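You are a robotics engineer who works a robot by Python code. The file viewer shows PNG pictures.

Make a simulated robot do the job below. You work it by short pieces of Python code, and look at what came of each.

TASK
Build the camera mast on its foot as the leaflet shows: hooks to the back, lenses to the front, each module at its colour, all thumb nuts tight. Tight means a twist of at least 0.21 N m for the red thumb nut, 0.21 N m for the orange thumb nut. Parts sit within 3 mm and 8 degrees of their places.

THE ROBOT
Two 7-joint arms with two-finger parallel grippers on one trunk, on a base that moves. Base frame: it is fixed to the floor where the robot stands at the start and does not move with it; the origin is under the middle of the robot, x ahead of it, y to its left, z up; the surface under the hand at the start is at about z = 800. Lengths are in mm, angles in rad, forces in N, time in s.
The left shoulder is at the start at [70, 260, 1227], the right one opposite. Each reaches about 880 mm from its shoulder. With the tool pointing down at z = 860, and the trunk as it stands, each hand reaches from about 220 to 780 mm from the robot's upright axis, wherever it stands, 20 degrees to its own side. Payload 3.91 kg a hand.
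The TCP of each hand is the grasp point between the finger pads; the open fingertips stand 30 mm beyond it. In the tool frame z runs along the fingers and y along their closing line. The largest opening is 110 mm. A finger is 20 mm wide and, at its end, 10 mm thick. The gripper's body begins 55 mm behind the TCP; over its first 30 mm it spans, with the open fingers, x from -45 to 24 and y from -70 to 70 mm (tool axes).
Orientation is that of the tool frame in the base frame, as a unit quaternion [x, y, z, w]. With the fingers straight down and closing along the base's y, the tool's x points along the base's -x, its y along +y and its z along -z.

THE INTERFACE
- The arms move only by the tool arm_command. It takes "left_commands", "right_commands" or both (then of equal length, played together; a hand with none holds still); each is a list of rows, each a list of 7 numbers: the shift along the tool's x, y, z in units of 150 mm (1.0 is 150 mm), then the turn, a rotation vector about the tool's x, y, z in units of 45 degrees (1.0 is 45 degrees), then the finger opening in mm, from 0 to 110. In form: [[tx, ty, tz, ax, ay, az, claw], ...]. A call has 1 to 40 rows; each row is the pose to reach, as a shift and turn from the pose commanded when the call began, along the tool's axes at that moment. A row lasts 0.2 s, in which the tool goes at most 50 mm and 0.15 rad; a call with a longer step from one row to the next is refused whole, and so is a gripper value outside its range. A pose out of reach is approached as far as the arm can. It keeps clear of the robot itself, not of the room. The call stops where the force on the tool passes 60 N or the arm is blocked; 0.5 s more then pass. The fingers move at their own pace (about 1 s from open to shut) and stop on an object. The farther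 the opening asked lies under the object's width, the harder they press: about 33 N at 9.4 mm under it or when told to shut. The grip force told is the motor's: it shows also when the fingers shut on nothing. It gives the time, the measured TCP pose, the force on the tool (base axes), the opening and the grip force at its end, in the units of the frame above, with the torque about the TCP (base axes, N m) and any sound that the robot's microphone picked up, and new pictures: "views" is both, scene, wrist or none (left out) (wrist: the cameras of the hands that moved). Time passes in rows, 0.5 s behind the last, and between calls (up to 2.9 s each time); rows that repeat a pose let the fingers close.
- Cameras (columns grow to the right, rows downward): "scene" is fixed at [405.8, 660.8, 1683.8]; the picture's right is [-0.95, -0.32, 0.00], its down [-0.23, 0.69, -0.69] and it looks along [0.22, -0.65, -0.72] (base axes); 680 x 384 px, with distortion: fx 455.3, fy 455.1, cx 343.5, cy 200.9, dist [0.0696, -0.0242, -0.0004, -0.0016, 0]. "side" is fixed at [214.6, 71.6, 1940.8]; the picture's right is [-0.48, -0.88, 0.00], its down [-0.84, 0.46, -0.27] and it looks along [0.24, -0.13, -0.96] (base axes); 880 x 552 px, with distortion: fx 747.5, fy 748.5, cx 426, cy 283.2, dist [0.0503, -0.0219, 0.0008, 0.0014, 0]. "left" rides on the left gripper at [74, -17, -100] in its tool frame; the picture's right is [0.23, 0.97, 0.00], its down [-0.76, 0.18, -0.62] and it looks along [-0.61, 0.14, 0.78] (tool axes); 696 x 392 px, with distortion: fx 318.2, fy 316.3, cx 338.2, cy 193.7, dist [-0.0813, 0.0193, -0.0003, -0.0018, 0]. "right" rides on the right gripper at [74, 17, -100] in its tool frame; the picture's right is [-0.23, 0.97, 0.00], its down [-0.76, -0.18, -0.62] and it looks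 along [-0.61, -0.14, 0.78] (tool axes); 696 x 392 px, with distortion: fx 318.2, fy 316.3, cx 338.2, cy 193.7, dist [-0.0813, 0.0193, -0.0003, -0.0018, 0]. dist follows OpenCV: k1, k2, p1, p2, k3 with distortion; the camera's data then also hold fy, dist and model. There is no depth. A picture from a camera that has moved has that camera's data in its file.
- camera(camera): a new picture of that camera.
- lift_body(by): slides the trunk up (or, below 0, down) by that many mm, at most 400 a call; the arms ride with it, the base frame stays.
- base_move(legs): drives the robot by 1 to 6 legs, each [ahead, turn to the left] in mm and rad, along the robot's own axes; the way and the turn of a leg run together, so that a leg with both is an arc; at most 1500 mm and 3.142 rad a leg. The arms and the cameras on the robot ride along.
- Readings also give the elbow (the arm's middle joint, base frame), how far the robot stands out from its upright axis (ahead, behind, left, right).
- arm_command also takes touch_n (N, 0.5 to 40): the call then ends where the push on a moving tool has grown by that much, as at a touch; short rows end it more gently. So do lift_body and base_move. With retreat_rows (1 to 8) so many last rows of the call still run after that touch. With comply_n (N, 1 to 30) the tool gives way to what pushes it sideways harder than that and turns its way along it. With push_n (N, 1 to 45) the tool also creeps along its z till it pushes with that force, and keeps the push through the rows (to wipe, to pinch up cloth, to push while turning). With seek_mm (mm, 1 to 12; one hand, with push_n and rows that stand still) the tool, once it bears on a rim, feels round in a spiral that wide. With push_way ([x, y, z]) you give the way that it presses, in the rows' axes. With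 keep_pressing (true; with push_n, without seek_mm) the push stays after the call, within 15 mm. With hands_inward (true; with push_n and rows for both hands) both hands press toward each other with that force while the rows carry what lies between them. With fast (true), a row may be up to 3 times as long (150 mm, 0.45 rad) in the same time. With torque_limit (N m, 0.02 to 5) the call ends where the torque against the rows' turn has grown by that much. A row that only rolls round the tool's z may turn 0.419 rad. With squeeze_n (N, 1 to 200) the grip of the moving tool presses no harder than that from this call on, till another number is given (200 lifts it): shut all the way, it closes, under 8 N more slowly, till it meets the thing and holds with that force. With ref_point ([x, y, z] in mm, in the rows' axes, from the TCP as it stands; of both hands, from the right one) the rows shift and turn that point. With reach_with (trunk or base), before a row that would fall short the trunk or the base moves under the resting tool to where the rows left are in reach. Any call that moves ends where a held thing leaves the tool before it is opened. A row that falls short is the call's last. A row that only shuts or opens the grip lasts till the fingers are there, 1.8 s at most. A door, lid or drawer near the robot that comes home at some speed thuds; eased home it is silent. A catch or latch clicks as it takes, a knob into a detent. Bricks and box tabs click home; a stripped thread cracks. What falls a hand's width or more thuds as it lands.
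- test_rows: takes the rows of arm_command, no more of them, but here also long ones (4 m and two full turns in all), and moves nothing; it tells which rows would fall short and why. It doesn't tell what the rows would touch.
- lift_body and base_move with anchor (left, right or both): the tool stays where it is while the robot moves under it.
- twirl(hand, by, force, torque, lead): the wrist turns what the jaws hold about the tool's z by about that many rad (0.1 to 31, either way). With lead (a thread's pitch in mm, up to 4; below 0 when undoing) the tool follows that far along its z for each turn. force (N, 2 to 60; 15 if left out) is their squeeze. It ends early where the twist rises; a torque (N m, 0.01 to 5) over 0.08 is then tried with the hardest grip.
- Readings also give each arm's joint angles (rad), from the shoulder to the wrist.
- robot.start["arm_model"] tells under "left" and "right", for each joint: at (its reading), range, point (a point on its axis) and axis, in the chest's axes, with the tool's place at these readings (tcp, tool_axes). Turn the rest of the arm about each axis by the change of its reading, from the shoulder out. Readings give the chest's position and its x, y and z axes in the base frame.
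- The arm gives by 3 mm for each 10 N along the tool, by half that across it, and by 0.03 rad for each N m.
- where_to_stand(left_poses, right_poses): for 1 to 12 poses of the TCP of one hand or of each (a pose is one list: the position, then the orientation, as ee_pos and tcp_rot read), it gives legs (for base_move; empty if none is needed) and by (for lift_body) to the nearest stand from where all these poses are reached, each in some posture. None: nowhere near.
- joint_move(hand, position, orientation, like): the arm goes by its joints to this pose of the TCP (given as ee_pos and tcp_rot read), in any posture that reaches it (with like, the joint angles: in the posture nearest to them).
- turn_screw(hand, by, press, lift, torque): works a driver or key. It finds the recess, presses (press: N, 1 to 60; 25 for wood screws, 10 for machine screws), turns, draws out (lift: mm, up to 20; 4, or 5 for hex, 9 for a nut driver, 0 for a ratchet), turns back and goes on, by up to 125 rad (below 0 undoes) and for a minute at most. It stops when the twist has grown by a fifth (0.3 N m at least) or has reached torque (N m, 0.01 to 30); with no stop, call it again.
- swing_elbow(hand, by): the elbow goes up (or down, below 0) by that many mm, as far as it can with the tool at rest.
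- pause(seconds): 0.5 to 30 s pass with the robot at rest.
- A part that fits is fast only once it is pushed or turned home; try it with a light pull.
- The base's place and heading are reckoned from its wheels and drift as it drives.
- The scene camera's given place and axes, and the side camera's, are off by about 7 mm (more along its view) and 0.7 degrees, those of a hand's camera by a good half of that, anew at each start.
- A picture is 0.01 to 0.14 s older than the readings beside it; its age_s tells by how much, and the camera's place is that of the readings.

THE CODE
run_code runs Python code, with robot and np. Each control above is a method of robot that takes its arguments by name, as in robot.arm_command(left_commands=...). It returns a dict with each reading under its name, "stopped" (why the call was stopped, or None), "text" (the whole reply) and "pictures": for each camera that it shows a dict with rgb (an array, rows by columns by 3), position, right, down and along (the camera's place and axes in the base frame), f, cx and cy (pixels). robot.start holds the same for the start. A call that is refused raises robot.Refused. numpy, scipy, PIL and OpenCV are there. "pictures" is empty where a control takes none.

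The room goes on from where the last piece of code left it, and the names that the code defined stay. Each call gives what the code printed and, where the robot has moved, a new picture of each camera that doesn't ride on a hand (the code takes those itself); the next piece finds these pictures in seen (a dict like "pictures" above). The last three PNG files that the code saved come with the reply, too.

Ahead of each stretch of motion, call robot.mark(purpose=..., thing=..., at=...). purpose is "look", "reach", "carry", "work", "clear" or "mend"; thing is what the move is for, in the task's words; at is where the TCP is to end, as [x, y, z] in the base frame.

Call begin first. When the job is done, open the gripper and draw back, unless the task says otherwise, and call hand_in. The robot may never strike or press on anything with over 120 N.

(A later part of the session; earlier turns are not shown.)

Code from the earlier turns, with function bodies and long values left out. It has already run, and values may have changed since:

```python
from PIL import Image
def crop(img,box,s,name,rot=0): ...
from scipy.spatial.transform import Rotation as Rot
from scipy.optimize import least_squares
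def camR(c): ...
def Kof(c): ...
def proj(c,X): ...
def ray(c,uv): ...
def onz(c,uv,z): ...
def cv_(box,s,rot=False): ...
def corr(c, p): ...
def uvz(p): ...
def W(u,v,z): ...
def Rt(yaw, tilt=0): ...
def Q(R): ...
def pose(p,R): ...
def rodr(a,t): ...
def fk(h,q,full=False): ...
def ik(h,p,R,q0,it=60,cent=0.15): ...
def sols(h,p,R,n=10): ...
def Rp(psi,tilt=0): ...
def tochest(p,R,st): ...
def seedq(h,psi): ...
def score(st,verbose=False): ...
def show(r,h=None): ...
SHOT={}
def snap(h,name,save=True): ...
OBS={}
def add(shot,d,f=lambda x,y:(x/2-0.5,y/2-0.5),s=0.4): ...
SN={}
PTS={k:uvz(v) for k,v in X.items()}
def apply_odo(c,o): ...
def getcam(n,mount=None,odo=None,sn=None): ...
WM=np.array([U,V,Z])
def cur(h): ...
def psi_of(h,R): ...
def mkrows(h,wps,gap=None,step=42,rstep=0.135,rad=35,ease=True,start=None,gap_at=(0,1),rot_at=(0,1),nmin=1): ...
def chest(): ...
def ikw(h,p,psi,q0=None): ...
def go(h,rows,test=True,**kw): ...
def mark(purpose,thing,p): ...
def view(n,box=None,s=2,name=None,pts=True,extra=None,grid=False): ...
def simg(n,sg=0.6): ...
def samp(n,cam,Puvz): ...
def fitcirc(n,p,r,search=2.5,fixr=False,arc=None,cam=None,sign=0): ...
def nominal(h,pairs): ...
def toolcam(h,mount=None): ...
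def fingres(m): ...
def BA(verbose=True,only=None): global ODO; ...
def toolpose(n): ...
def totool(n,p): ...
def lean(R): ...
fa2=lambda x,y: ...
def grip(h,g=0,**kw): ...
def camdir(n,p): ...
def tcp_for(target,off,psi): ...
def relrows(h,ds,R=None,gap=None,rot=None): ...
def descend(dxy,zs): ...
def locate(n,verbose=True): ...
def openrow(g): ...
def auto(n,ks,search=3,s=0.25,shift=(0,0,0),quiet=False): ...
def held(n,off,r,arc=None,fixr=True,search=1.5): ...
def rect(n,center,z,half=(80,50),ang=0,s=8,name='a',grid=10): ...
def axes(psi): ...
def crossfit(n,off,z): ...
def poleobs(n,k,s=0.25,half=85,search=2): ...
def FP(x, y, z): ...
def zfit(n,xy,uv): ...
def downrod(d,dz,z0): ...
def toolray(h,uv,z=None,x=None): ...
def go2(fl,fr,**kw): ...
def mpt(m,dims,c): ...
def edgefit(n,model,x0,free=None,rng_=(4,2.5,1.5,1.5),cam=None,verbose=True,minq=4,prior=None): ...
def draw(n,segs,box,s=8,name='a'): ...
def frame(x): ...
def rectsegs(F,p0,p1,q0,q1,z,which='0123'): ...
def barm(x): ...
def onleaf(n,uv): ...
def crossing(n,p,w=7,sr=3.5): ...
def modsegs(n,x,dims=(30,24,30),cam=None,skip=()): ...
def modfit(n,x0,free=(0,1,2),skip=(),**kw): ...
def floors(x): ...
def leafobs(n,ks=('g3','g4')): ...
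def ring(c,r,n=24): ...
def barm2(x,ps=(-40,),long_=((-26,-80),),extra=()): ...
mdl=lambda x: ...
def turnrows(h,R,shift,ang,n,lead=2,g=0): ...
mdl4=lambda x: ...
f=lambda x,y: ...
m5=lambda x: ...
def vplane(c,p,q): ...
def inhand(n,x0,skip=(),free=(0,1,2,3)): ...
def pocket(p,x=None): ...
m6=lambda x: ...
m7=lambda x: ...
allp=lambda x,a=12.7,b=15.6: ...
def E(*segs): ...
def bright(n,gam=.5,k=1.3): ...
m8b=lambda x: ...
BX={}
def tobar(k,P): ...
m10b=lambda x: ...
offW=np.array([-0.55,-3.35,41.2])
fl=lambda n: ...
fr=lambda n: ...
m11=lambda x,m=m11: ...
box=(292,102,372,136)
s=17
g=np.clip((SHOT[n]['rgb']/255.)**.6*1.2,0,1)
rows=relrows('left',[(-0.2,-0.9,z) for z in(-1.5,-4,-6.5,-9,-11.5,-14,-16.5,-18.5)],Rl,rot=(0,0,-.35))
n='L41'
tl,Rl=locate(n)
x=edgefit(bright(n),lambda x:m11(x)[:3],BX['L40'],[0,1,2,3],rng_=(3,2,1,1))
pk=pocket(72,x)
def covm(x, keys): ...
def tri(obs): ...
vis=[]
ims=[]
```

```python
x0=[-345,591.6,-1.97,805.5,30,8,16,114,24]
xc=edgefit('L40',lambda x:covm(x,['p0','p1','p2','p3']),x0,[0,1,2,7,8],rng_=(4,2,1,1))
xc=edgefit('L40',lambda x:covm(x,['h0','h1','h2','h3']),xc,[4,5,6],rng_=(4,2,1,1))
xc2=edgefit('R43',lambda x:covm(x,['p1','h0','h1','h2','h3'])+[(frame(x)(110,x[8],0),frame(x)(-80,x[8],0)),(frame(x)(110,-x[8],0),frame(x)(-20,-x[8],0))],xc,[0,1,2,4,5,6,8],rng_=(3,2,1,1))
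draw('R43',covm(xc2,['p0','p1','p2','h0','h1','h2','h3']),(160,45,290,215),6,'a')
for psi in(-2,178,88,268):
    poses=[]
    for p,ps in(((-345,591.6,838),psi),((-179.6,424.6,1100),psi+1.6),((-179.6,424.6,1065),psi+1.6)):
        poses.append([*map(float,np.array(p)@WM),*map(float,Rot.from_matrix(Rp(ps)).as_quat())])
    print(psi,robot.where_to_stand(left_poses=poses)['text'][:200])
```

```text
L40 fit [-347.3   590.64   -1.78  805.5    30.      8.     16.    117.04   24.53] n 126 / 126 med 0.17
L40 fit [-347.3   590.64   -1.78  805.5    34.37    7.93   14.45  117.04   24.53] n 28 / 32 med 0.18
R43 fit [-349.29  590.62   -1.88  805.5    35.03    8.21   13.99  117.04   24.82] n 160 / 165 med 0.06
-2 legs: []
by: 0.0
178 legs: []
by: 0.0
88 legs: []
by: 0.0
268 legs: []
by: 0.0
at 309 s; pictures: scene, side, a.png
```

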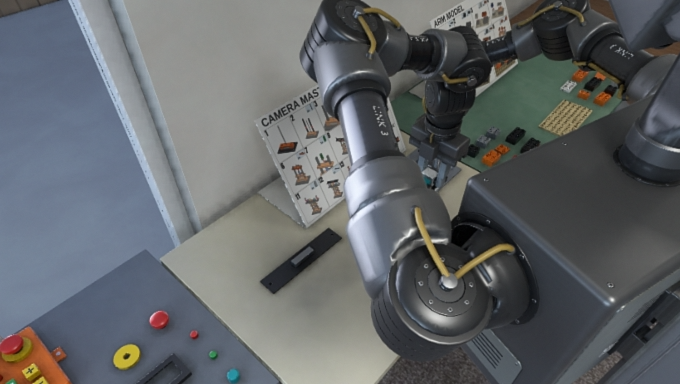

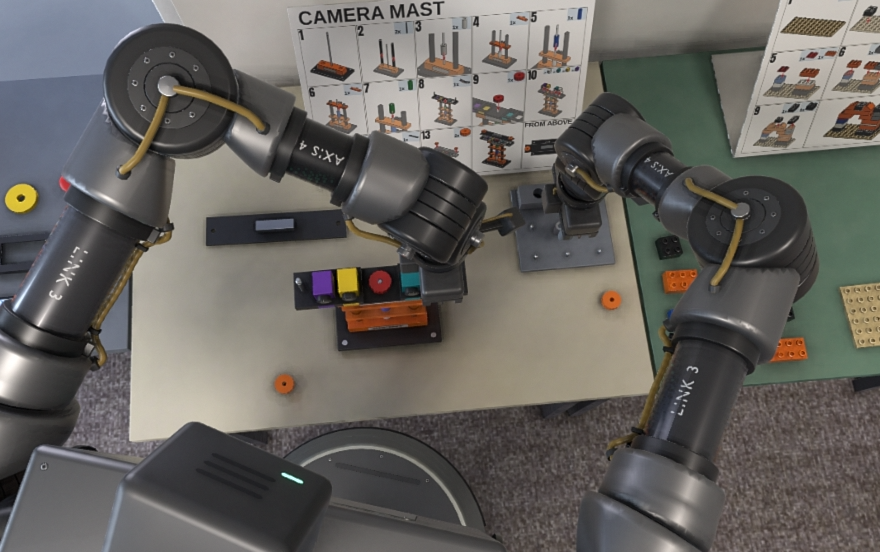

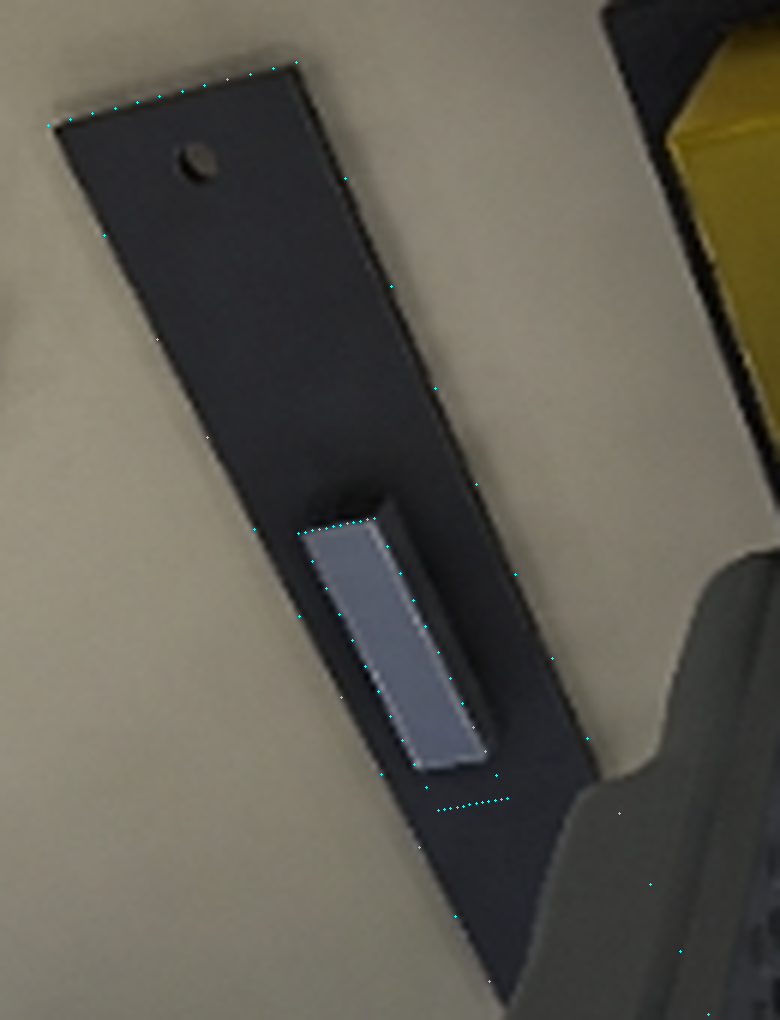

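```python
mark('clear','white module',(tl[0],tl[1],1090))
r=grip('left',46)
tr,Rr=toolpose('R45');g1=np.array([102.8,536.7,834.3])
mark('reach','grey spacer and cover',(g1[0],g1[1],852.5))
tl0=tl+np.array([0,0,-1.5])
fl=lambda n:mkrows('left',[(tl0[0],tl0[1],1103),(-345,591.3,1075),(-345,591.3,872,178.1)],gap=(46,80),gap_at=(.2,.7),rot_at=(.13,.7),start=(tl0,Rl),rad=28,nmin=n)
fr=lambda n:mkrows('right',[(g1[0],g1[1],868),(g1[0],g1[1],852.5,-270)],gap=(34,30),start=(tr,Rr),rad=8,nmin=n)
r=go2(fl,fr)
if r:
    snap('right','R46',False);snap('left','L42',False)
    view('L42',None,2,'a');view('R46',(220,40,480,240),4,'b',pts=False)
    t,R=toolpose('R46');c=fitcirc('R46',g1,7,2.5);print(c,totool('R46',c[0]))
```

```text
t=310.1 stopped=None
 left: uvz=[-104.79  420.03 1036.3 ] psi=89.42 lean=[-0.19  0.12] F=[ 0.15 -1.03 -0.2 ] tq=[-0.03, 0.02, 0.01] gap=45.9 gf=0.1 q=[1.854, -0.208, -1.862, 1.681, -1.199, 0.237, -0.956]
 extra={'left_mean force': [-0.01, 0.21, 0.29], 'right_mean force': [0.02, 0.01, 0.0], "left joints allow a turn about the tool's z of": [2.094, -4.014]}
["left joints allow a turn about the tool's z of: [2.094, -4.014]"]
t=315.4 stopped=None
 left: uvz=[-343.69  591.03  866.5 ] psi=177.83 lean=[-0.02 -0.47] F=[ 0.22 -0.01 -0.5 ] tq=[0.01, 0.0, -0.02] gap=79.8 gf=0.1 q=[1.552, 0.4, -2.14, 1.641, -0.997, -0.047, -0.073]
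 right: uvz=[103.62 537.05 851.  ] psi=89.83 lean=[ 0.25 -0.03] F=[-0.15 -0.4   0.2 ] tq=[0.03, -0.01, 0.01] gap=30.7 gf=0.0 q=[1.518, 0.318, -2.201, 1.225, -0.942, 0.155, 0.67]
 extra={"left joints allow a turn about the tool's z of": [2.967, -3.142], "right joints allow a turn about the tool's z of": [2.618, -3.84]}
(array([102.25, 537.81, 834.3 ]), np.float64(6.9307549042718986), np.float64(7.946584309366085), array([341.56, 159.74])) [-0.09  0.05 16.37]
at 315 s; pictures: scene, side, a.png, b.png
```

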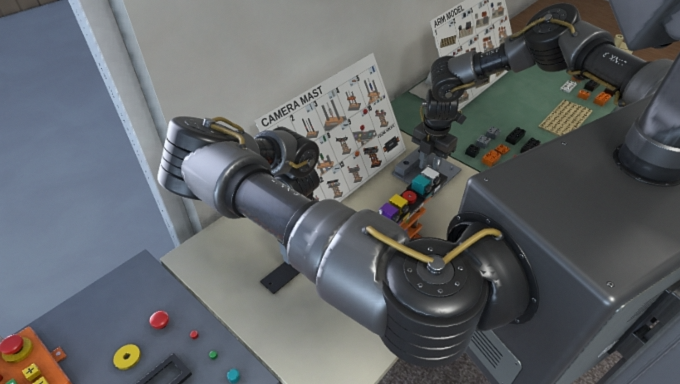

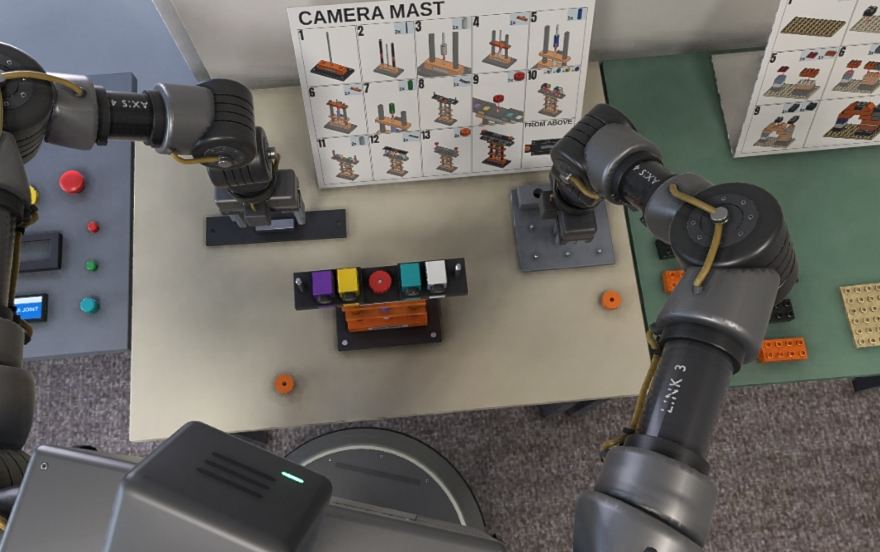

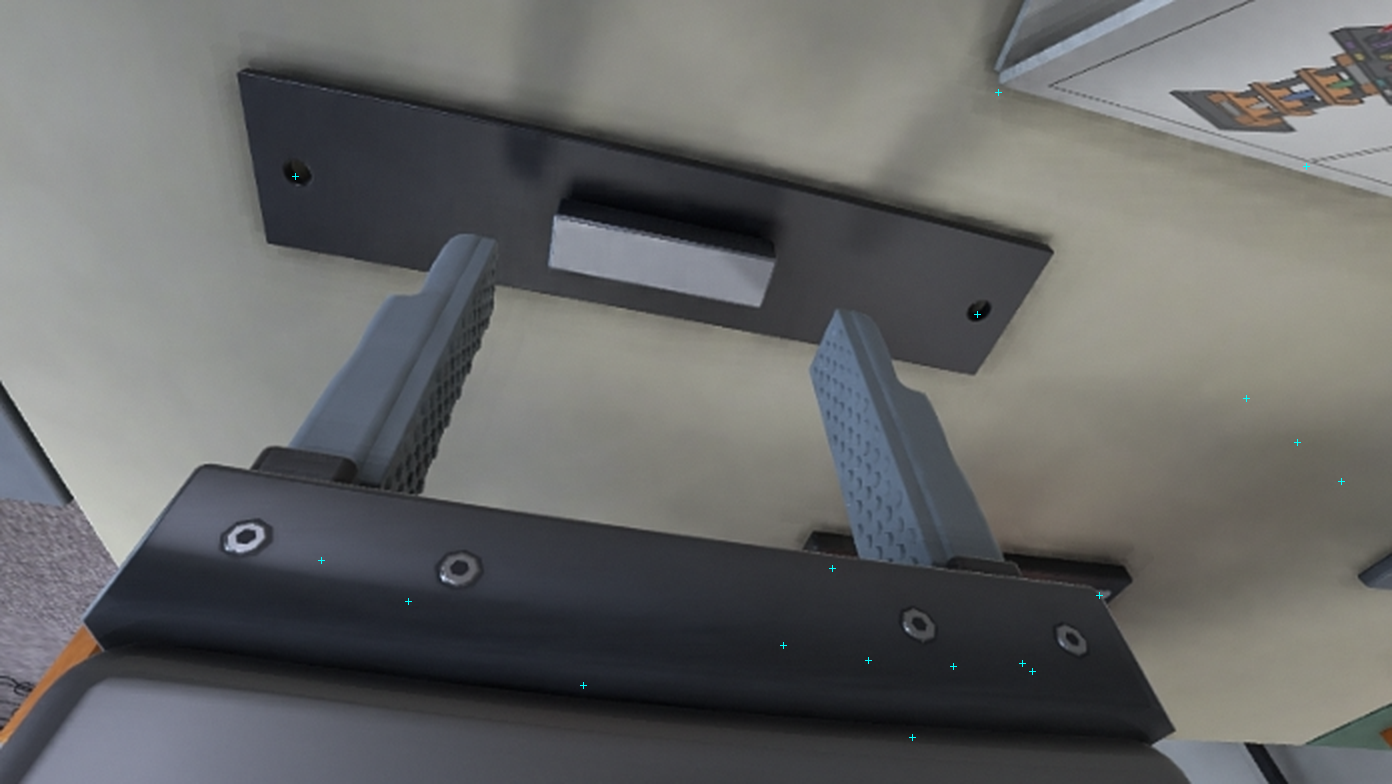

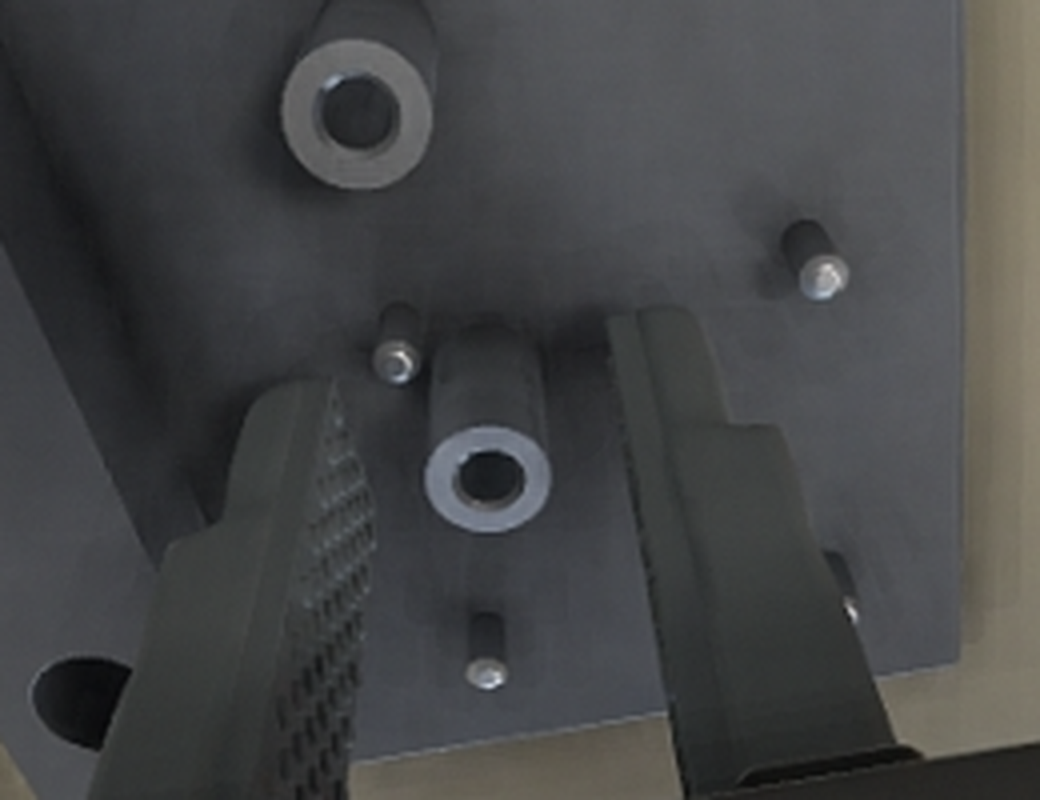

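```python
print('peg',tri([('R45',np.array([632,210.5])/2-.5),('R46',np.array([397/4+220,360/4+40])-.5)]),'ref peg',tri([('R45',np.array([674,355])/2-.5),('R46',np.array([487/4+220,672/4+40])-.5)]), 'tips z',t[2]-30)
n='L42';tl,Rl=toolpose(n)
hs=[fitcirc(n,PTS[k],3.5,2.5) for k in('covL','covR')];print(hs)
cL,cR=hs[0][0],hs[1][0];print(np.linalg.norm(cL-cR))
mid=(cL+cR)/2;yaw=np.degrees(np.arctan2(*(cR-cL)[1::-1]))
x0=np.array([mid[0],mid[1],yaw,806.1,30,8,14,114,24])
def covm2(x):
    return covm(x,['p0','p1','p3'])[1:]+[(frame(x)(-110,-x[8],0),frame(x)(-70,-x[8],0)),(frame(x)(-35,-x[8],0),frame(x)(45,-x[8],0))]+covm(x,['h0','h1','h2','h3'])
xc=edgefit(bright(n,.7,1.1),covm2,x0,[4,5,6,7,8],rng_=(4,2,1,1))
xc=edgefit('tmp',covm2,xc,[0,1,2,4,5,6,7,8],rng_=(1.5,1,1))
draw('tmp',covm2(xc)+[(frame(xc)(-30,8,0),frame(xc)(30,8,0))],(100,20,540,200),3.1,'a');print(tl,lean(Rl),psi_of('left',Rl))
```

```text
peg (array([114.83, 544.95, 825.86]), [[-0.6, 0.0], [0.7, -0.0]]) ref peg (array([ 63.38, 546.26, 820.84]), [[-0.8, 0.1], [0.9, -0.1]]) tips z 820.6752372467746
[(array([-444.22,  596.4 ,  806.08]), np.float64(3.465556877682975), np.float64(5.2424623871941955), array([148.14,  85.71])), (array([-245.46,  589.49,  806.13]), np.float64(3.702784561262127), np.float64(6.71580652927413), array([488.97, 155.01]))]
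198.8752854064577
tmp fit [-344.84  592.95   -1.99  806.1    29.6     7.83   11.33  111.16   23.77] n 255 / 255 med 0.15
tmp fit [-344.75  591.28   -1.96  806.1    30.17    8.      8.23  111.22   22.1 ] n 251 / 251 med 0.12
[-343.94  591.45  868.15] [-0.02 -0.65] 177.75392050880765
at 315 s; pictures: a.png
```

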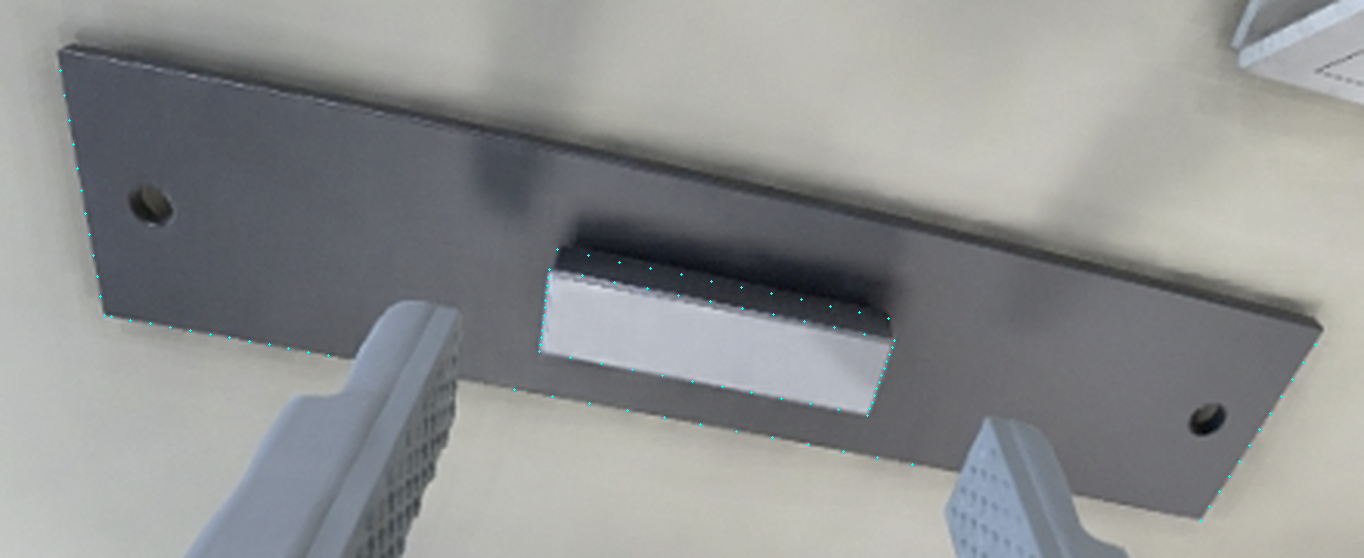

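```python
for k in('R45','R46'):
    for g in('grey1','grey2'):
        c,r_,q,px=fitcirc(k,PTS[g],7,2.5);OBS[(k,g)]=(px,.2)
    c,r_,q,px=fitcirc(k,PTS['peg'],2.4,2.5);OBS[(k,'peg')]=(px,.4);locate(k)
print('peg',tri([('R45',np.array([632,210.5])/2-.5),('R46',np.array([397/4+220,360/4+40])-.5)]),toolpose('R46')[0])
def covfit(n,guess):
    """holes 200 apart -> centre, yaw, plate top z"""
    F=frame(guess);px=[fitcirc(n,F(s,0,0),3.55,2.5)[3] for s in(-100,100)];cam=getcam(n)
    s=least_squares(lambda x:np.ravel([proj(cam,frame(x)(s_,0,0)@WM)[0]-p for s_,p in zip((-100,100),px)]),guess[:4]);return s.x
xq=covfit('L42',np.array([mid[0],mid[1],yaw,805.2]));print(xq)
m=lambda x:covm2(x)+[(frame(x)(-28,x[5],0),frame(x)(28,x[5],0))]
xc=edgefit(bright('L42',.7,1.1),m,np.r_[xq,30,8,10,112,23],[4,5,6,7,8],rng_=(2,1.5,1,1))
draw('tmp',m(xc),(260,80,400,170),9,'a')
```

```text
R45 res [[-0.0, 0.1], [-0.1, 0.0], [0.4, -0.3]] tool [102.14 535.04 880.7 ] [-0.13 -0.23] -270.07
R46 res [[-0.0, 0.1], [-0.1, -0.0], [0.6, -0.2]] tool [102.68 537.6  851.16] [ 0.28 -0.01] -269.94
peg (array([110.62, 546.92, 816.56]), [[0.2, -0.0], [-0.3, 0.0]]) [102.68 537.6  851.16]
[-344.76  592.49   -2.    805.2 ]
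tmp fit [-344.76  592.49   -2.    805.2    29.73    7.78   11.44  111.78   23.91] n 289 / 289 med 0.20
at 315 s; pictures: a.png
```

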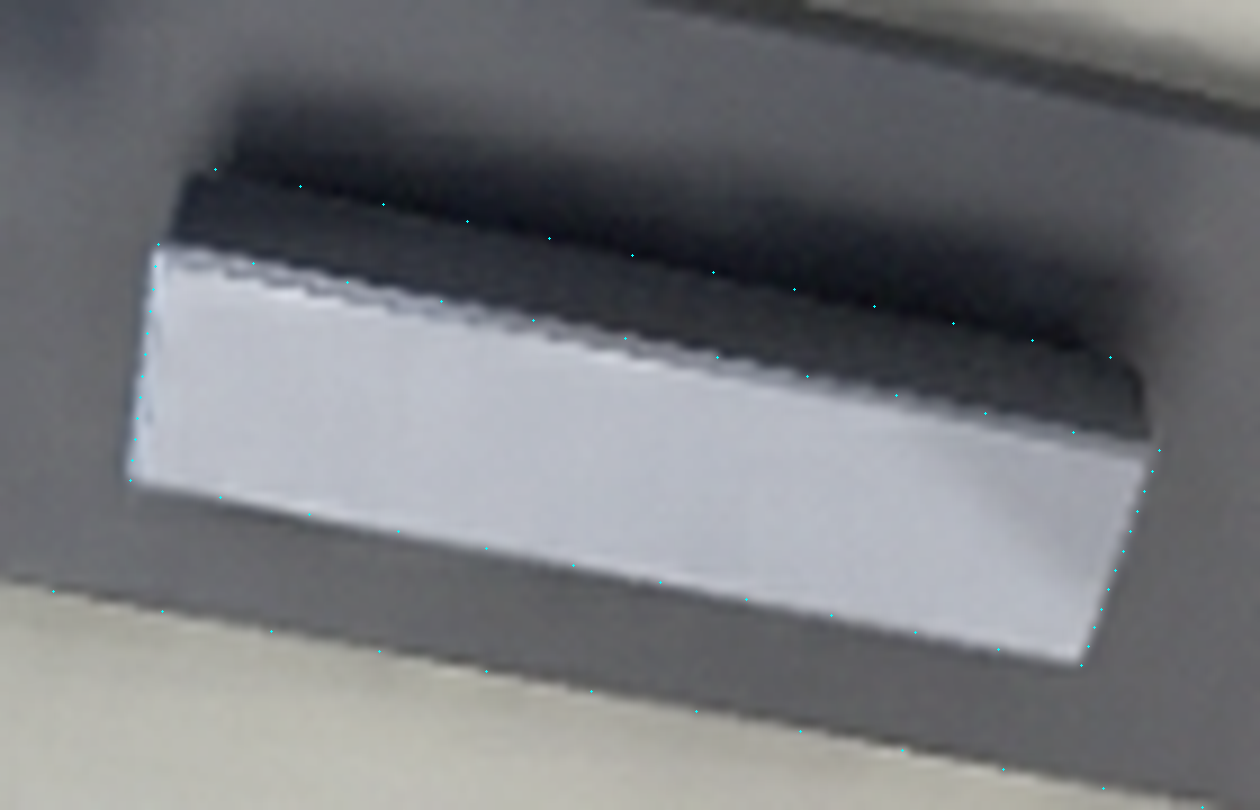

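```python
tl,Rl=toolpose('L42')
mark('reach','grey spacer and cover',(xq[0],xq[1],837.6))
fl=lambda n:mkrows('left',[(xq[0],xq[1],855),(xq[0],xq[1],837.8,180+xq[2])],start=(tl,Rl),nmin=max(n,7),rad=10)
fr=lambda n:[[0,0,0,0,0,0,0.]]*max(n,7)
r=go2(fl,fr)
snap('right','R47',False);snap('left','L43',False)
view('R47',(220,40,480,240),4,'b',pts=False);view('L43',None,2,'a',pts=False)
tl,Rl=toolpose('L43');xq2=covfit('L43',np.r_[(tl+uvz(Rl@np.array([0,0,32.5])))[:2],psi_of('left',Rl)-180,tl[2]-32.5]);print(xq2,totool('L43',xq2[[0,1,3]]),xq2[2]-psi_of('left',Rl))
held('R47',(0,0,16.8),7,arc=None)
```

```text
t=317.2 stopped=None
 left: uvz=[-344.55  590.97  839.5 ] psi=178.30 lean=[0.09 0.14] F=[0.05 0.13 0.8 ] tq=[-0.02, 0.0, 0.0] gap=79.8 gf=0.1 q=[1.489, 0.387, -2.154, 1.583, -0.958, -0.084, -0.103]
 right: uvz=[103.75 537.22 850.8 ] psi=89.83 lean=[ 0.19 -0.12] F=[0.19 0.53 0.  ] tq=[0.02, 0.01, -0.02] gap=12.5 gf=32.6 q=[1.518, 0.318, -2.201, 1.223, -0.942, 0.155, 0.67]
 extra={"left joints allow a turn about the tool's z of": [2.967, -3.316], "right joints allow a turn about the tool's z of": [2.618, -3.84]}
[-344.72  591.28   -1.9   804.91] [ 0.2   0.26 32.67] -180.26666892787335
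held (0, 0, 16.8) -> [-0.55  0.08 16.8 ] r 7.00 q 4.2 [101.89 537.92 833.6 ]
at 317 s; pictures: scene, side, b.png, a.png
```

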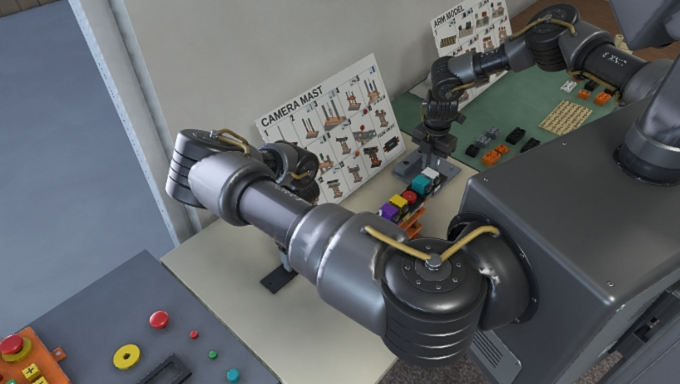

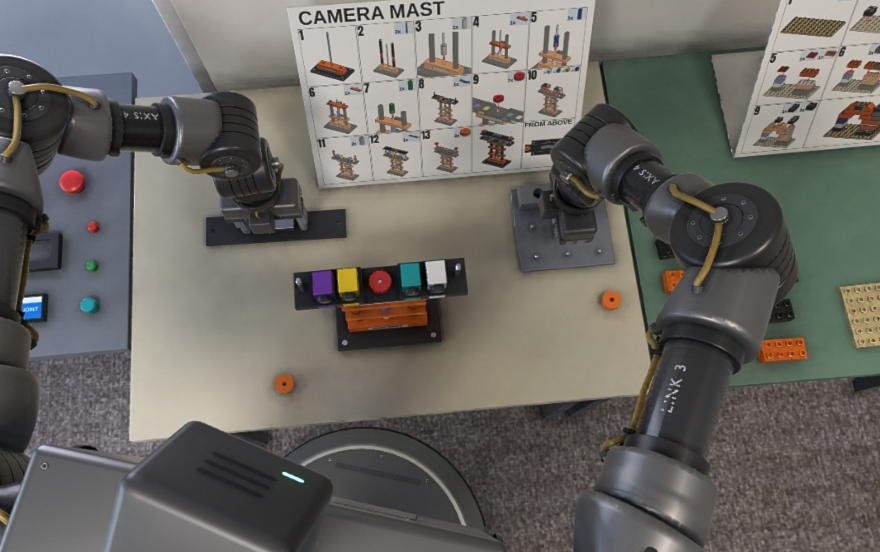

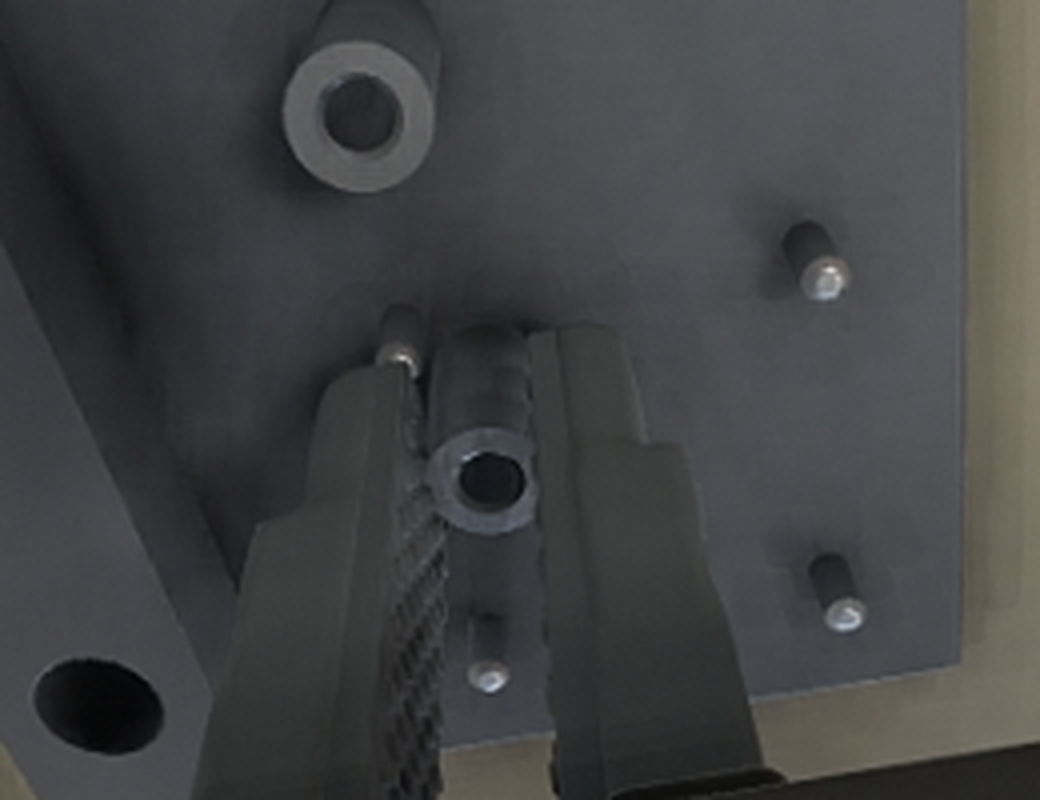

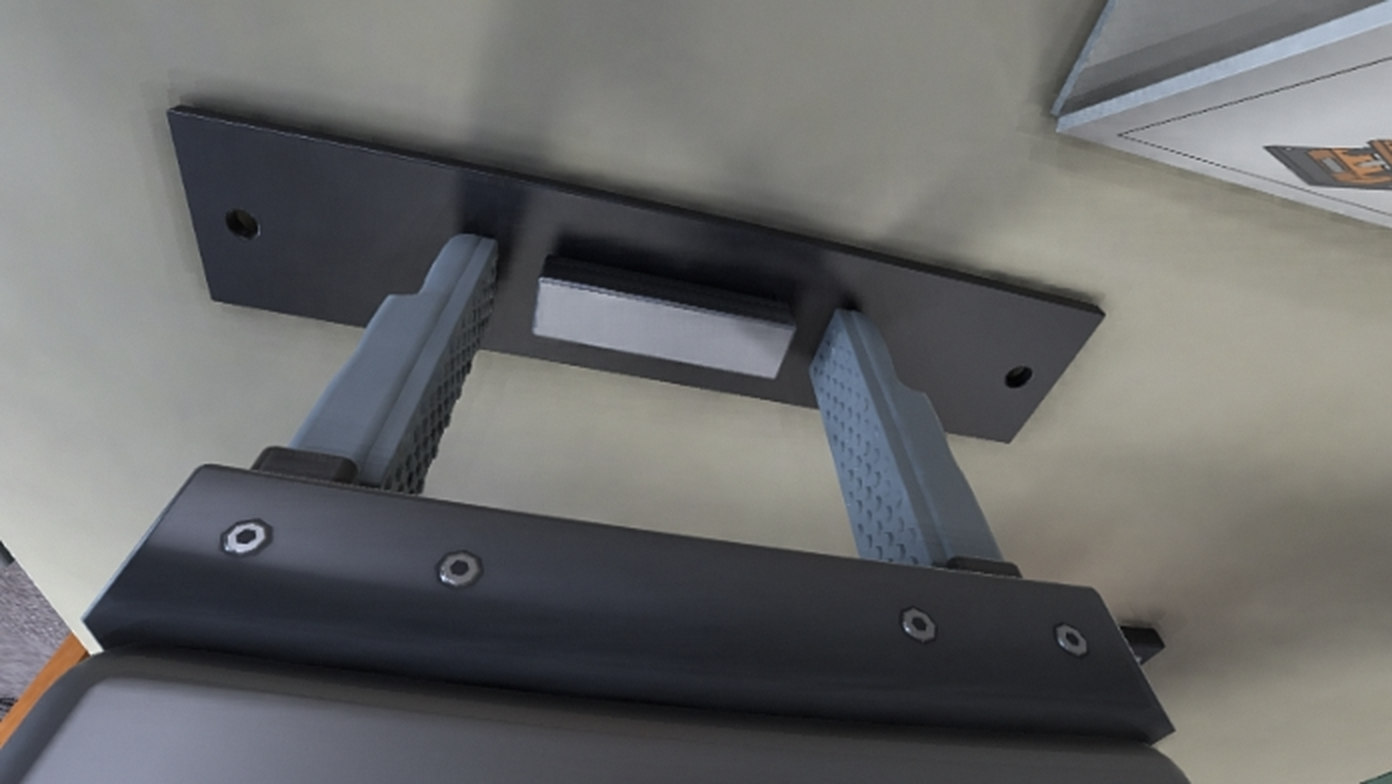

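```python
XB=np.array([-179.7,424.8,-0.42,1003.0])
stR=frame(XB)(100,0,44);stL=frame(XB)(-100,0,44)
offG=np.array([-0.4,0.05,44.0]);tg=tcp_for(stR+(0,0,20),offG,-270);print(tg)
tr,Rr=toolpose('R46');tr=tr+(0,0,-.2)
mark('carry','grey spacer',tg)
fr=lambda n:mkrows('right',[(tr[0],tr[1],960),(tg[0]+45,tg[1]+28,1135),(tg[0],tg[1],1135),(*tg,-270)],start=(tr,Rr),rad=45,nmin=n)
fl=lambda n:[[0,0,0,0,0,0,0.]]*n
r=go2(fl,fr)
snap('right','R48',False);snap('left','L44',False)
view('R48',None,2,'a',extra={'s':stR})
n='R48';auto(n,['scrBR','scrFR','or1']);leafobs(n);t,R=locate(n)
```

```text
[ -79.3   424.12 1111.  ]
t=320.2 stopped=None
 left: uvz=[-344.06  590.86  839.1 ] psi=178.41 lean=[0. 0.] F=[0.74 0.78 0.  ] tq=[-0.02, 0.01, -0.01] gap=59.1 gf=33.2 q=[1.489, 0.387, -2.152, 1.583, -0.96, -0.084, -0.101]
 right: uvz=[ -76.34  424.3  1111.3 ] psi=89.99 lean=[0. 0.] F=[-0.29  0.86 -0.2 ] tq=[0.01, 0.01, -0.01] gap=12.5 gf=33.0 q=[2.04, 0.255, -1.874, 2.082, -1.194, 0.309, 1.511]
 extra={"left joints allow a turn about the tool's z of": [2.967, -3.316], "right joints allow a turn about the tool's z of": [1.396, -4.538]}
R48 scrBR d [-1.24 -0.73] r 3.87 q 8.8 [640.39 131.97] 
R48 scrFR d [-1.32 -0.68] r 3.80 q 8.8 [749.42 107.54] 
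R48 or1 d [-1.09 -0.45] r 3.11 q 8.1 [860.8  384.99] 
R48 res [[0.0, -0.1], [-0.0, -0.1], [0.0, 0.1], [0.0, 0.4], [-0.2, -0.0]] tool [ -75.8   423.95 1110.46] [-0.03  0.1 ] -270.07
at 320 s; pictures: scene, side, a.png
```

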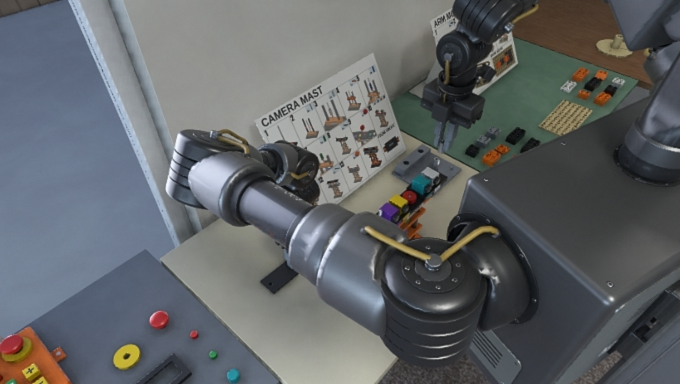

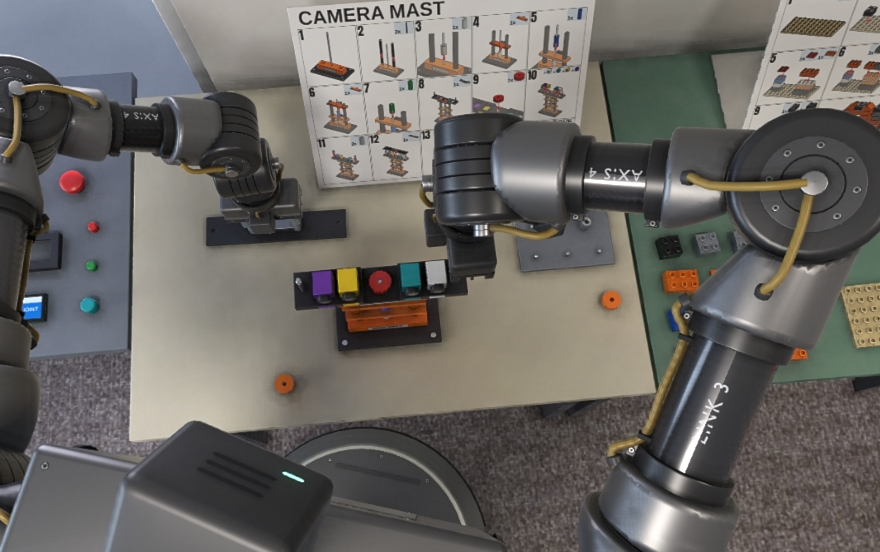

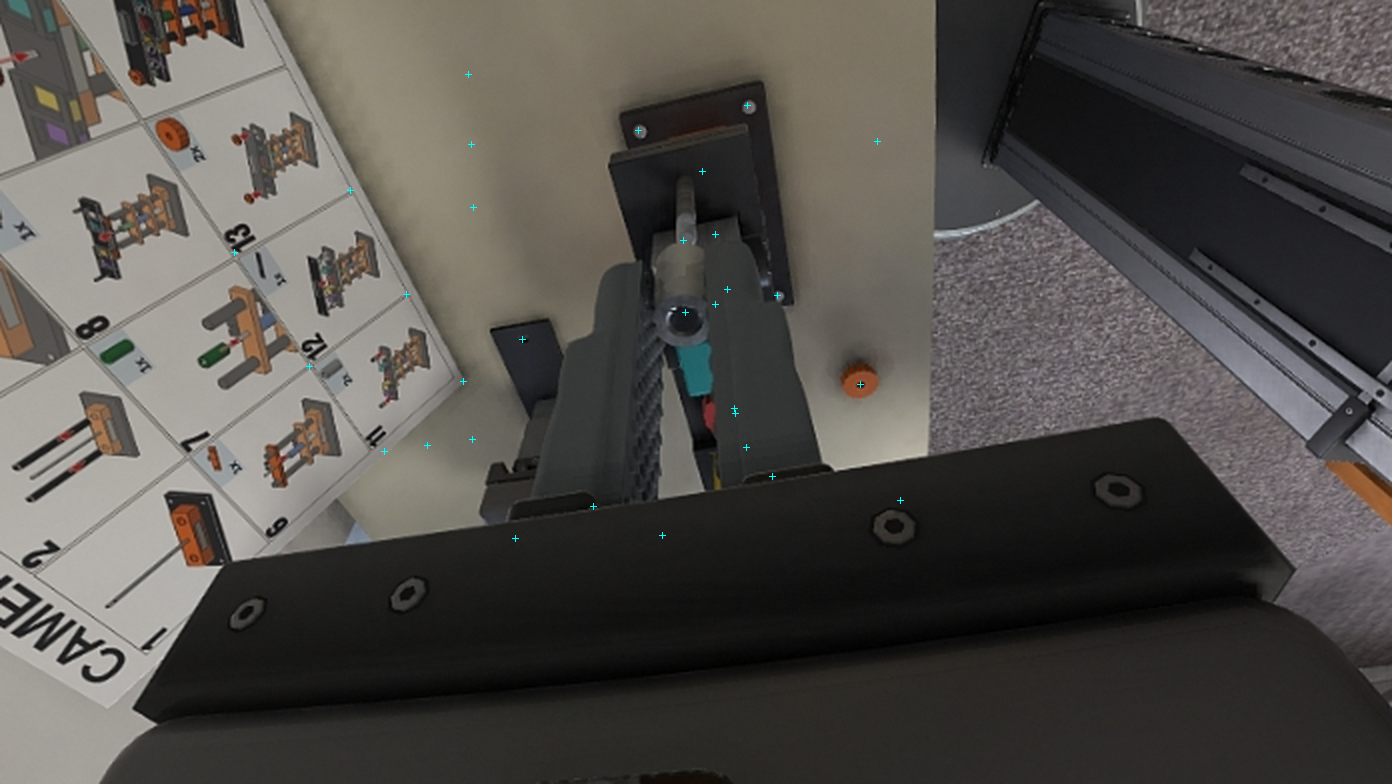

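```python
def studfit(n,P,z0=-36,z1=-2,r=3.0,free=(0,1)):
    """silhouette of the stud's shaft"""
    cam=getcam(n);o=uvz(cam['position'])
    def m(y):
        d=np.array([y[0],y[1]])-o[:2];d/=np.linalg.norm(d);s=np.array([-d[1],d[0],0]);c=np.array([y[0],y[1],P[2]])
        return [(c+k*y[2]*s+(0,0,z0),c+k*y[2]*s+(0,0,z1)) for k in(-1,1)]
    return m
m=lambda x:E(((111.6,-22),(111.6,22)),((108,23.75),(80,23.75)))(x)
x=edgefit(bright(n),m,XB,[0,1],rng_=(2,1.5,1,1));print(frame(x)(100,0,44))
ms=studfit(n,stR);y=edgefit('tmp',ms,[stR[0],stR[1],2.9],[1,2],rng_=(1.5,1,1))
c=held(n,(0,0,16.8),7)
c2=held(n,(0,0,44),7,arc=50)
circ=lambda c,r,k=16:[(c+r*np.array([np.cos(a),np.sin(a),0]),c+r*np.array([np.cos(a+.01),np.sin(a+.01),0])) for a in np.linspace(0,2*np.pi,k,endpoint=False)]
draw('tmp',m(x)+ms(y)+circ(c,7)+circ(c2,7)+circ(np.r_[y[:2],stR[2]],2,8),(295,50,395,190),8,'a')
print(t)
```

```text
tmp fit [-178.48  424.37   -0.42 1003.  ] n 41 / 41 med 0.10
[ -78.48  423.64 1047.  ]
tmp fit [-79.7  423.74   3.02] n 16 / 16 med 0.02
held (0, 0, 16.8) -> [-0.64  0.02 16.8 ] r 7.00 q 3.6 [ -76.45  423.96 1093.66]
held (0, 0, 44) -> [-1.38 -0.3  44.  ] r 7.00 q 4.6 [ -77.2   424.33 1066.46]
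[ -75.8   423.95 1110.46]
at 320 s; pictures: a.png
```

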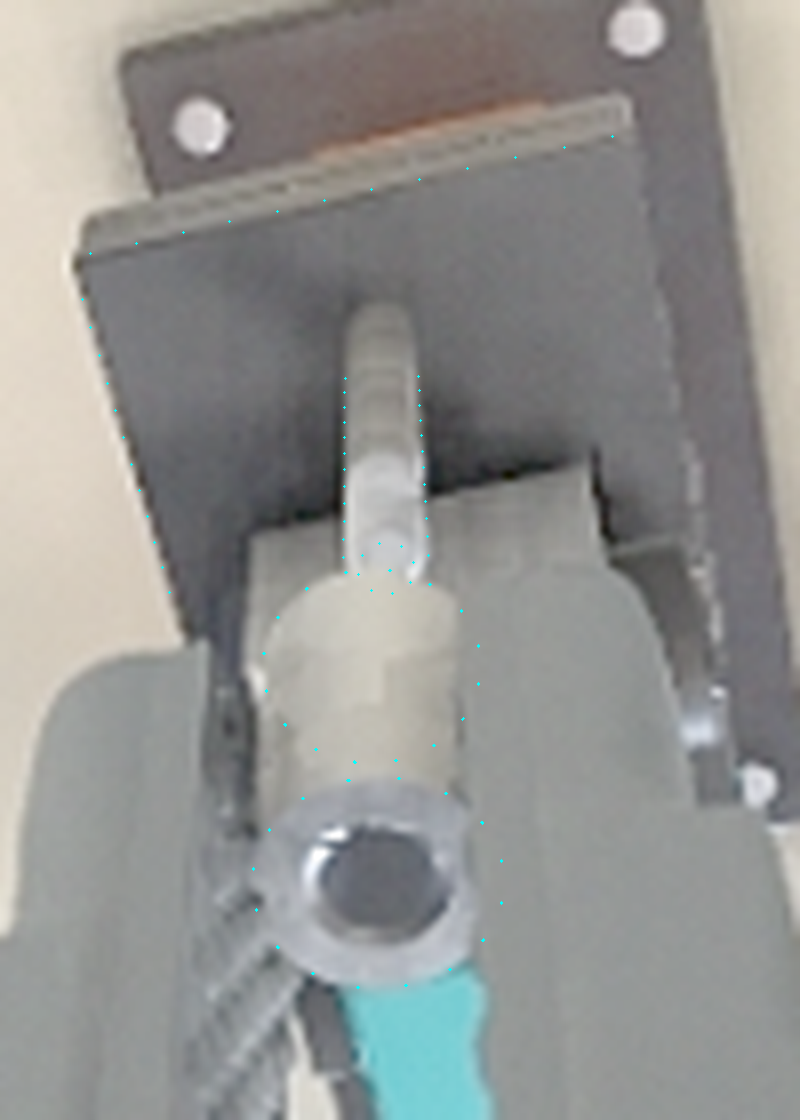

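```python
mark('carry','grey spacer',(-78,423.7,1046))
zs=[-4,-9,-14,-18,-21,-24,-27,-31,-36,-41,-46,-51,-56,-60,-63,-66,-68]
rows=relrows('right',[(-2.05,-0.25,z) for z in zs],R)
r=go('right',rows,touch_n=10)
snap('right','R49',False);n='R49'
auto(n,['scrBR','scrFR','or1']);leafobs(n);t,R=locate(n)
view(bright(n,.7,1.15),(260,30,440,230),5,'a',pts=False)
```

```text
t=322.4 stopped=stopped in row 9 (right hand): the force on the tool changed by as much as was asked; the commanded pose now lies on the row's line, as far along as the tool got
 right: uvz=[ -79.24  422.95 1087.8 ] psi=89.83 lean=[0.32 0.07] F=[ 3.16 -0.41 -1.9 ] tq=[-0.09, 0.05, -0.02] gap=12.5 gf=32.9 q=[1.991, 0.237, -1.89, 2.08, -1.19, 0.253, 1.52]
 extra={"right joints allow a turn about the tool's z of": [1.396, -4.538], 'stopped in row 9 (right hand)': "the force on the tool changed by as much as was asked; the commanded pose now lies on the row's line, as far along as the tool got"}
["right joints allow a turn about the tool's z of: [1.396, -4.538]", "stopped in row 9 (right hand): the force on the tool changed by as much as was asked; the commanded pose now lies on the row's line, as far along as the tool got"]
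R49 scrBR d [-0.42  0.09] r 3.73 q 8.4 [637.61 140.08] 
R49 scrFR d [-0.34  0.21] r 3.69 q 8.7 [752.1  114.24] 
R49 or1 d [-0.34  0.69] r 2.84 q 7.6 [867.   402.11] 
R49 res [[-0.0, -0.1], [0.0, 0.0], [0.0, -0.0], [0.1, 0.4], [-0.2, -0.0]] tool [ -79.29  424.33 1088.29] [0.29 0.01] -270.02
at 322 s; pictures: scene, side, a.png
```

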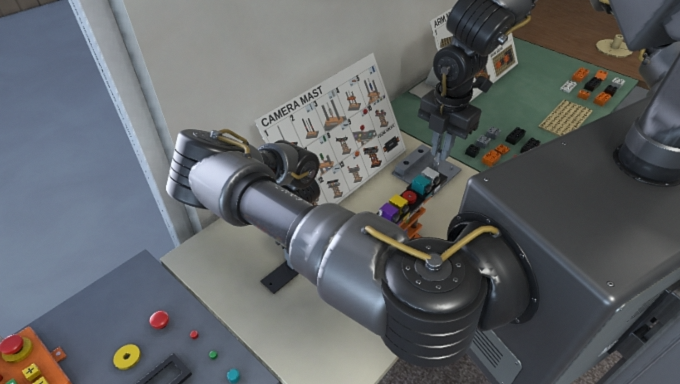

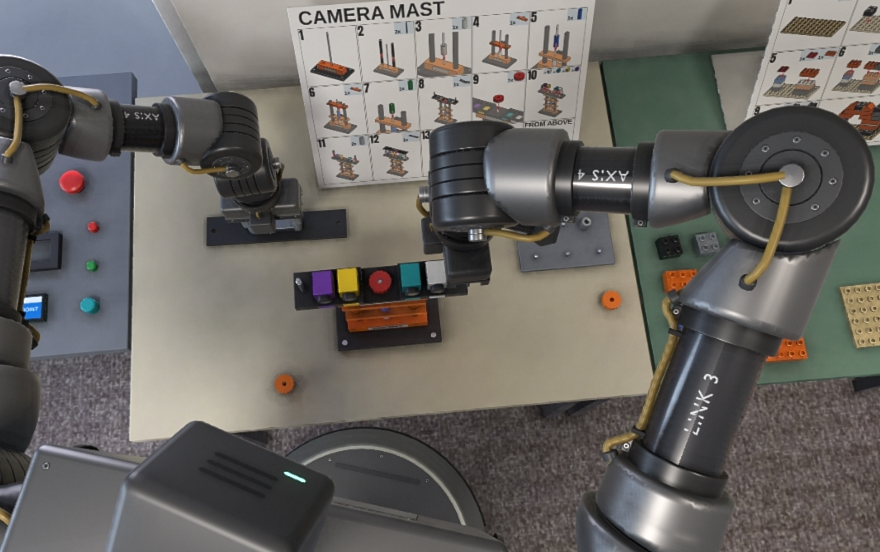

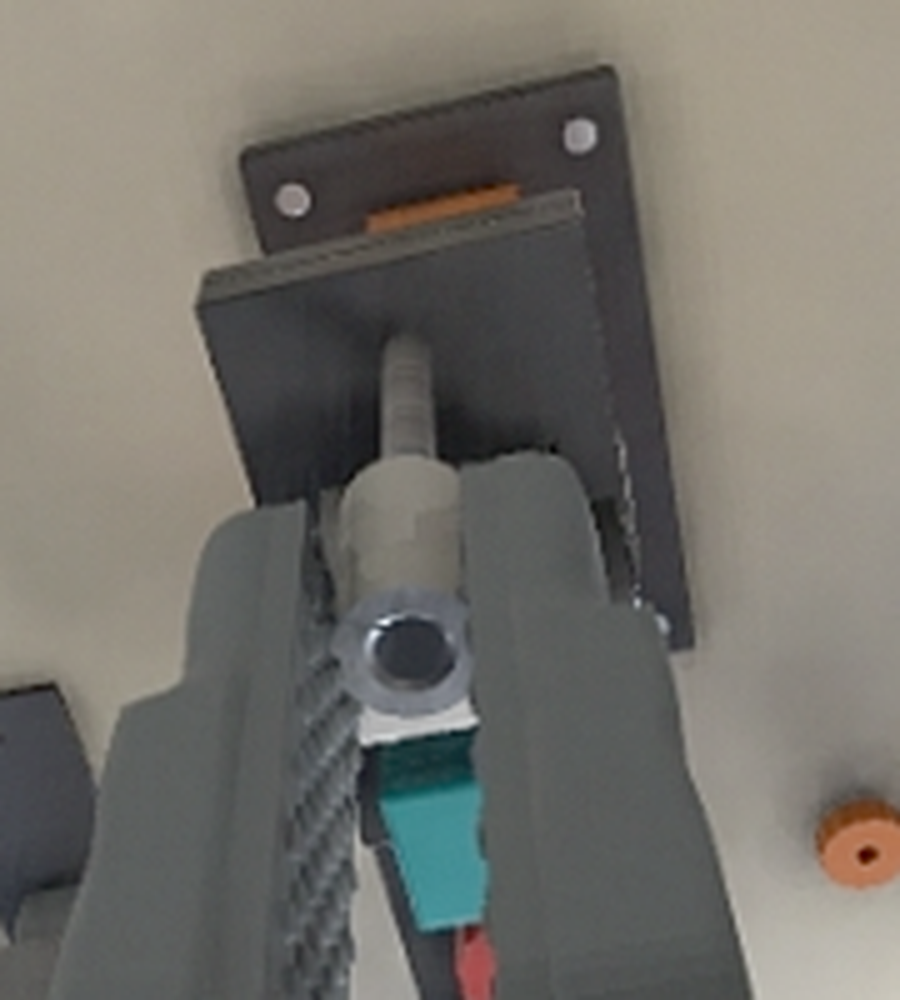

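```python
x=edgefit(bright(n),m,x,[0,1],rng_=(2,1.5,1,1));print(frame(x)(100,0,44), t+uvz(R@np.array([-.65,0,42.8])))
c=held(n,(0,0,16.8),7);c2=held(n,(0,0,42.8),7,arc=50)
d=frame(x)(100,0,44)-(t+uvz(R@np.array([-.65,0,42.8])));print(d)
du=float(np.clip(max(d[0],0.7),0.7,1.2))
zs=[0,-2,-5,-9,-14,-19,-24,-29,-34,-38,-41,-44,-46]
rows=relrows('right',[(du,-0.15,z) for z in zs],R)
r=go('right',rows,touch_n=11)
snap('right','R50',False);n='R50'
auto(n,['scrBR','scrFR','or1']);leafobs(n);t,R=locate(n)
view(bright(n,.7,1.15),(260,30,440,230),5,'a',pts=False)
```

```text
tmp fit [-178.86  424.97   -0.42 1003.  ] n 45 / 45 med 0.08
[ -78.86  424.24 1047.  ] [ -79.73  424.34 1045.49]
held (0, 0, 16.8) -> [-0.6  -0.11 16.8 ] r 7.00 q 3.8 [ -79.81  424.44 1071.49]
held (0, 0, 42.8) -> [-0.72 -0.12 42.8 ] r 7.00 q 6.7 [ -79.8   424.46 1045.49]
[ 0.86 -0.1   1.51]
t=326.0 stopped=stopped in row 13 (right hand): the force on the tool changed by as much as was asked; the commanded pose now lies on the row's line, as far along as the tool got
 right: uvz=[ -77.75  423.53 1045.8 ] psi=89.83 lean=[-0.1   0.06] F=[1.   0.46 1.3 ] tq=[-0.02, -0.01, 0.01] gap=12.5 gf=32.8 q=[1.901, 0.229, -1.93, 2.072, -1.175, 0.15, 1.51]
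 extra={"right joints allow a turn about the tool's z of": [1.396, -4.538], 'stopped in row 13 (right hand)': "the force on the tool changed by as much as was asked; the commanded pose now lies on the row's line, as far along as the tool got"}
["right joints allow a turn about the tool's z of: [1.396, -4.538]", "stopped in row 13 (right hand): the force on the tool changed by as much as was asked; the commanded pose now lies on the row's line, as far along as the tool got"]
R50 scrBR d [-0.33 -1.16] r 3.84 q 8.7 [631.66 162.34] 
R50 scrFR d [-0.41 -1.32] r 3.77 q 9.1 [758.71 134.93] 
R50 or1 d [ 0.23 -1.58] r 3.03 q 7.9 [879.01 437.06] 
R50 res [[0.2, -0.0], [-0.1, -0.1], [-0.1, 0.1], [0.1, 0.4], [-0.2, -0.1]] tool [ -78.72  423.42 1045.97] [-0.06  0.09] -269.98
at 326 s; pictures: scene, side, a.png
```

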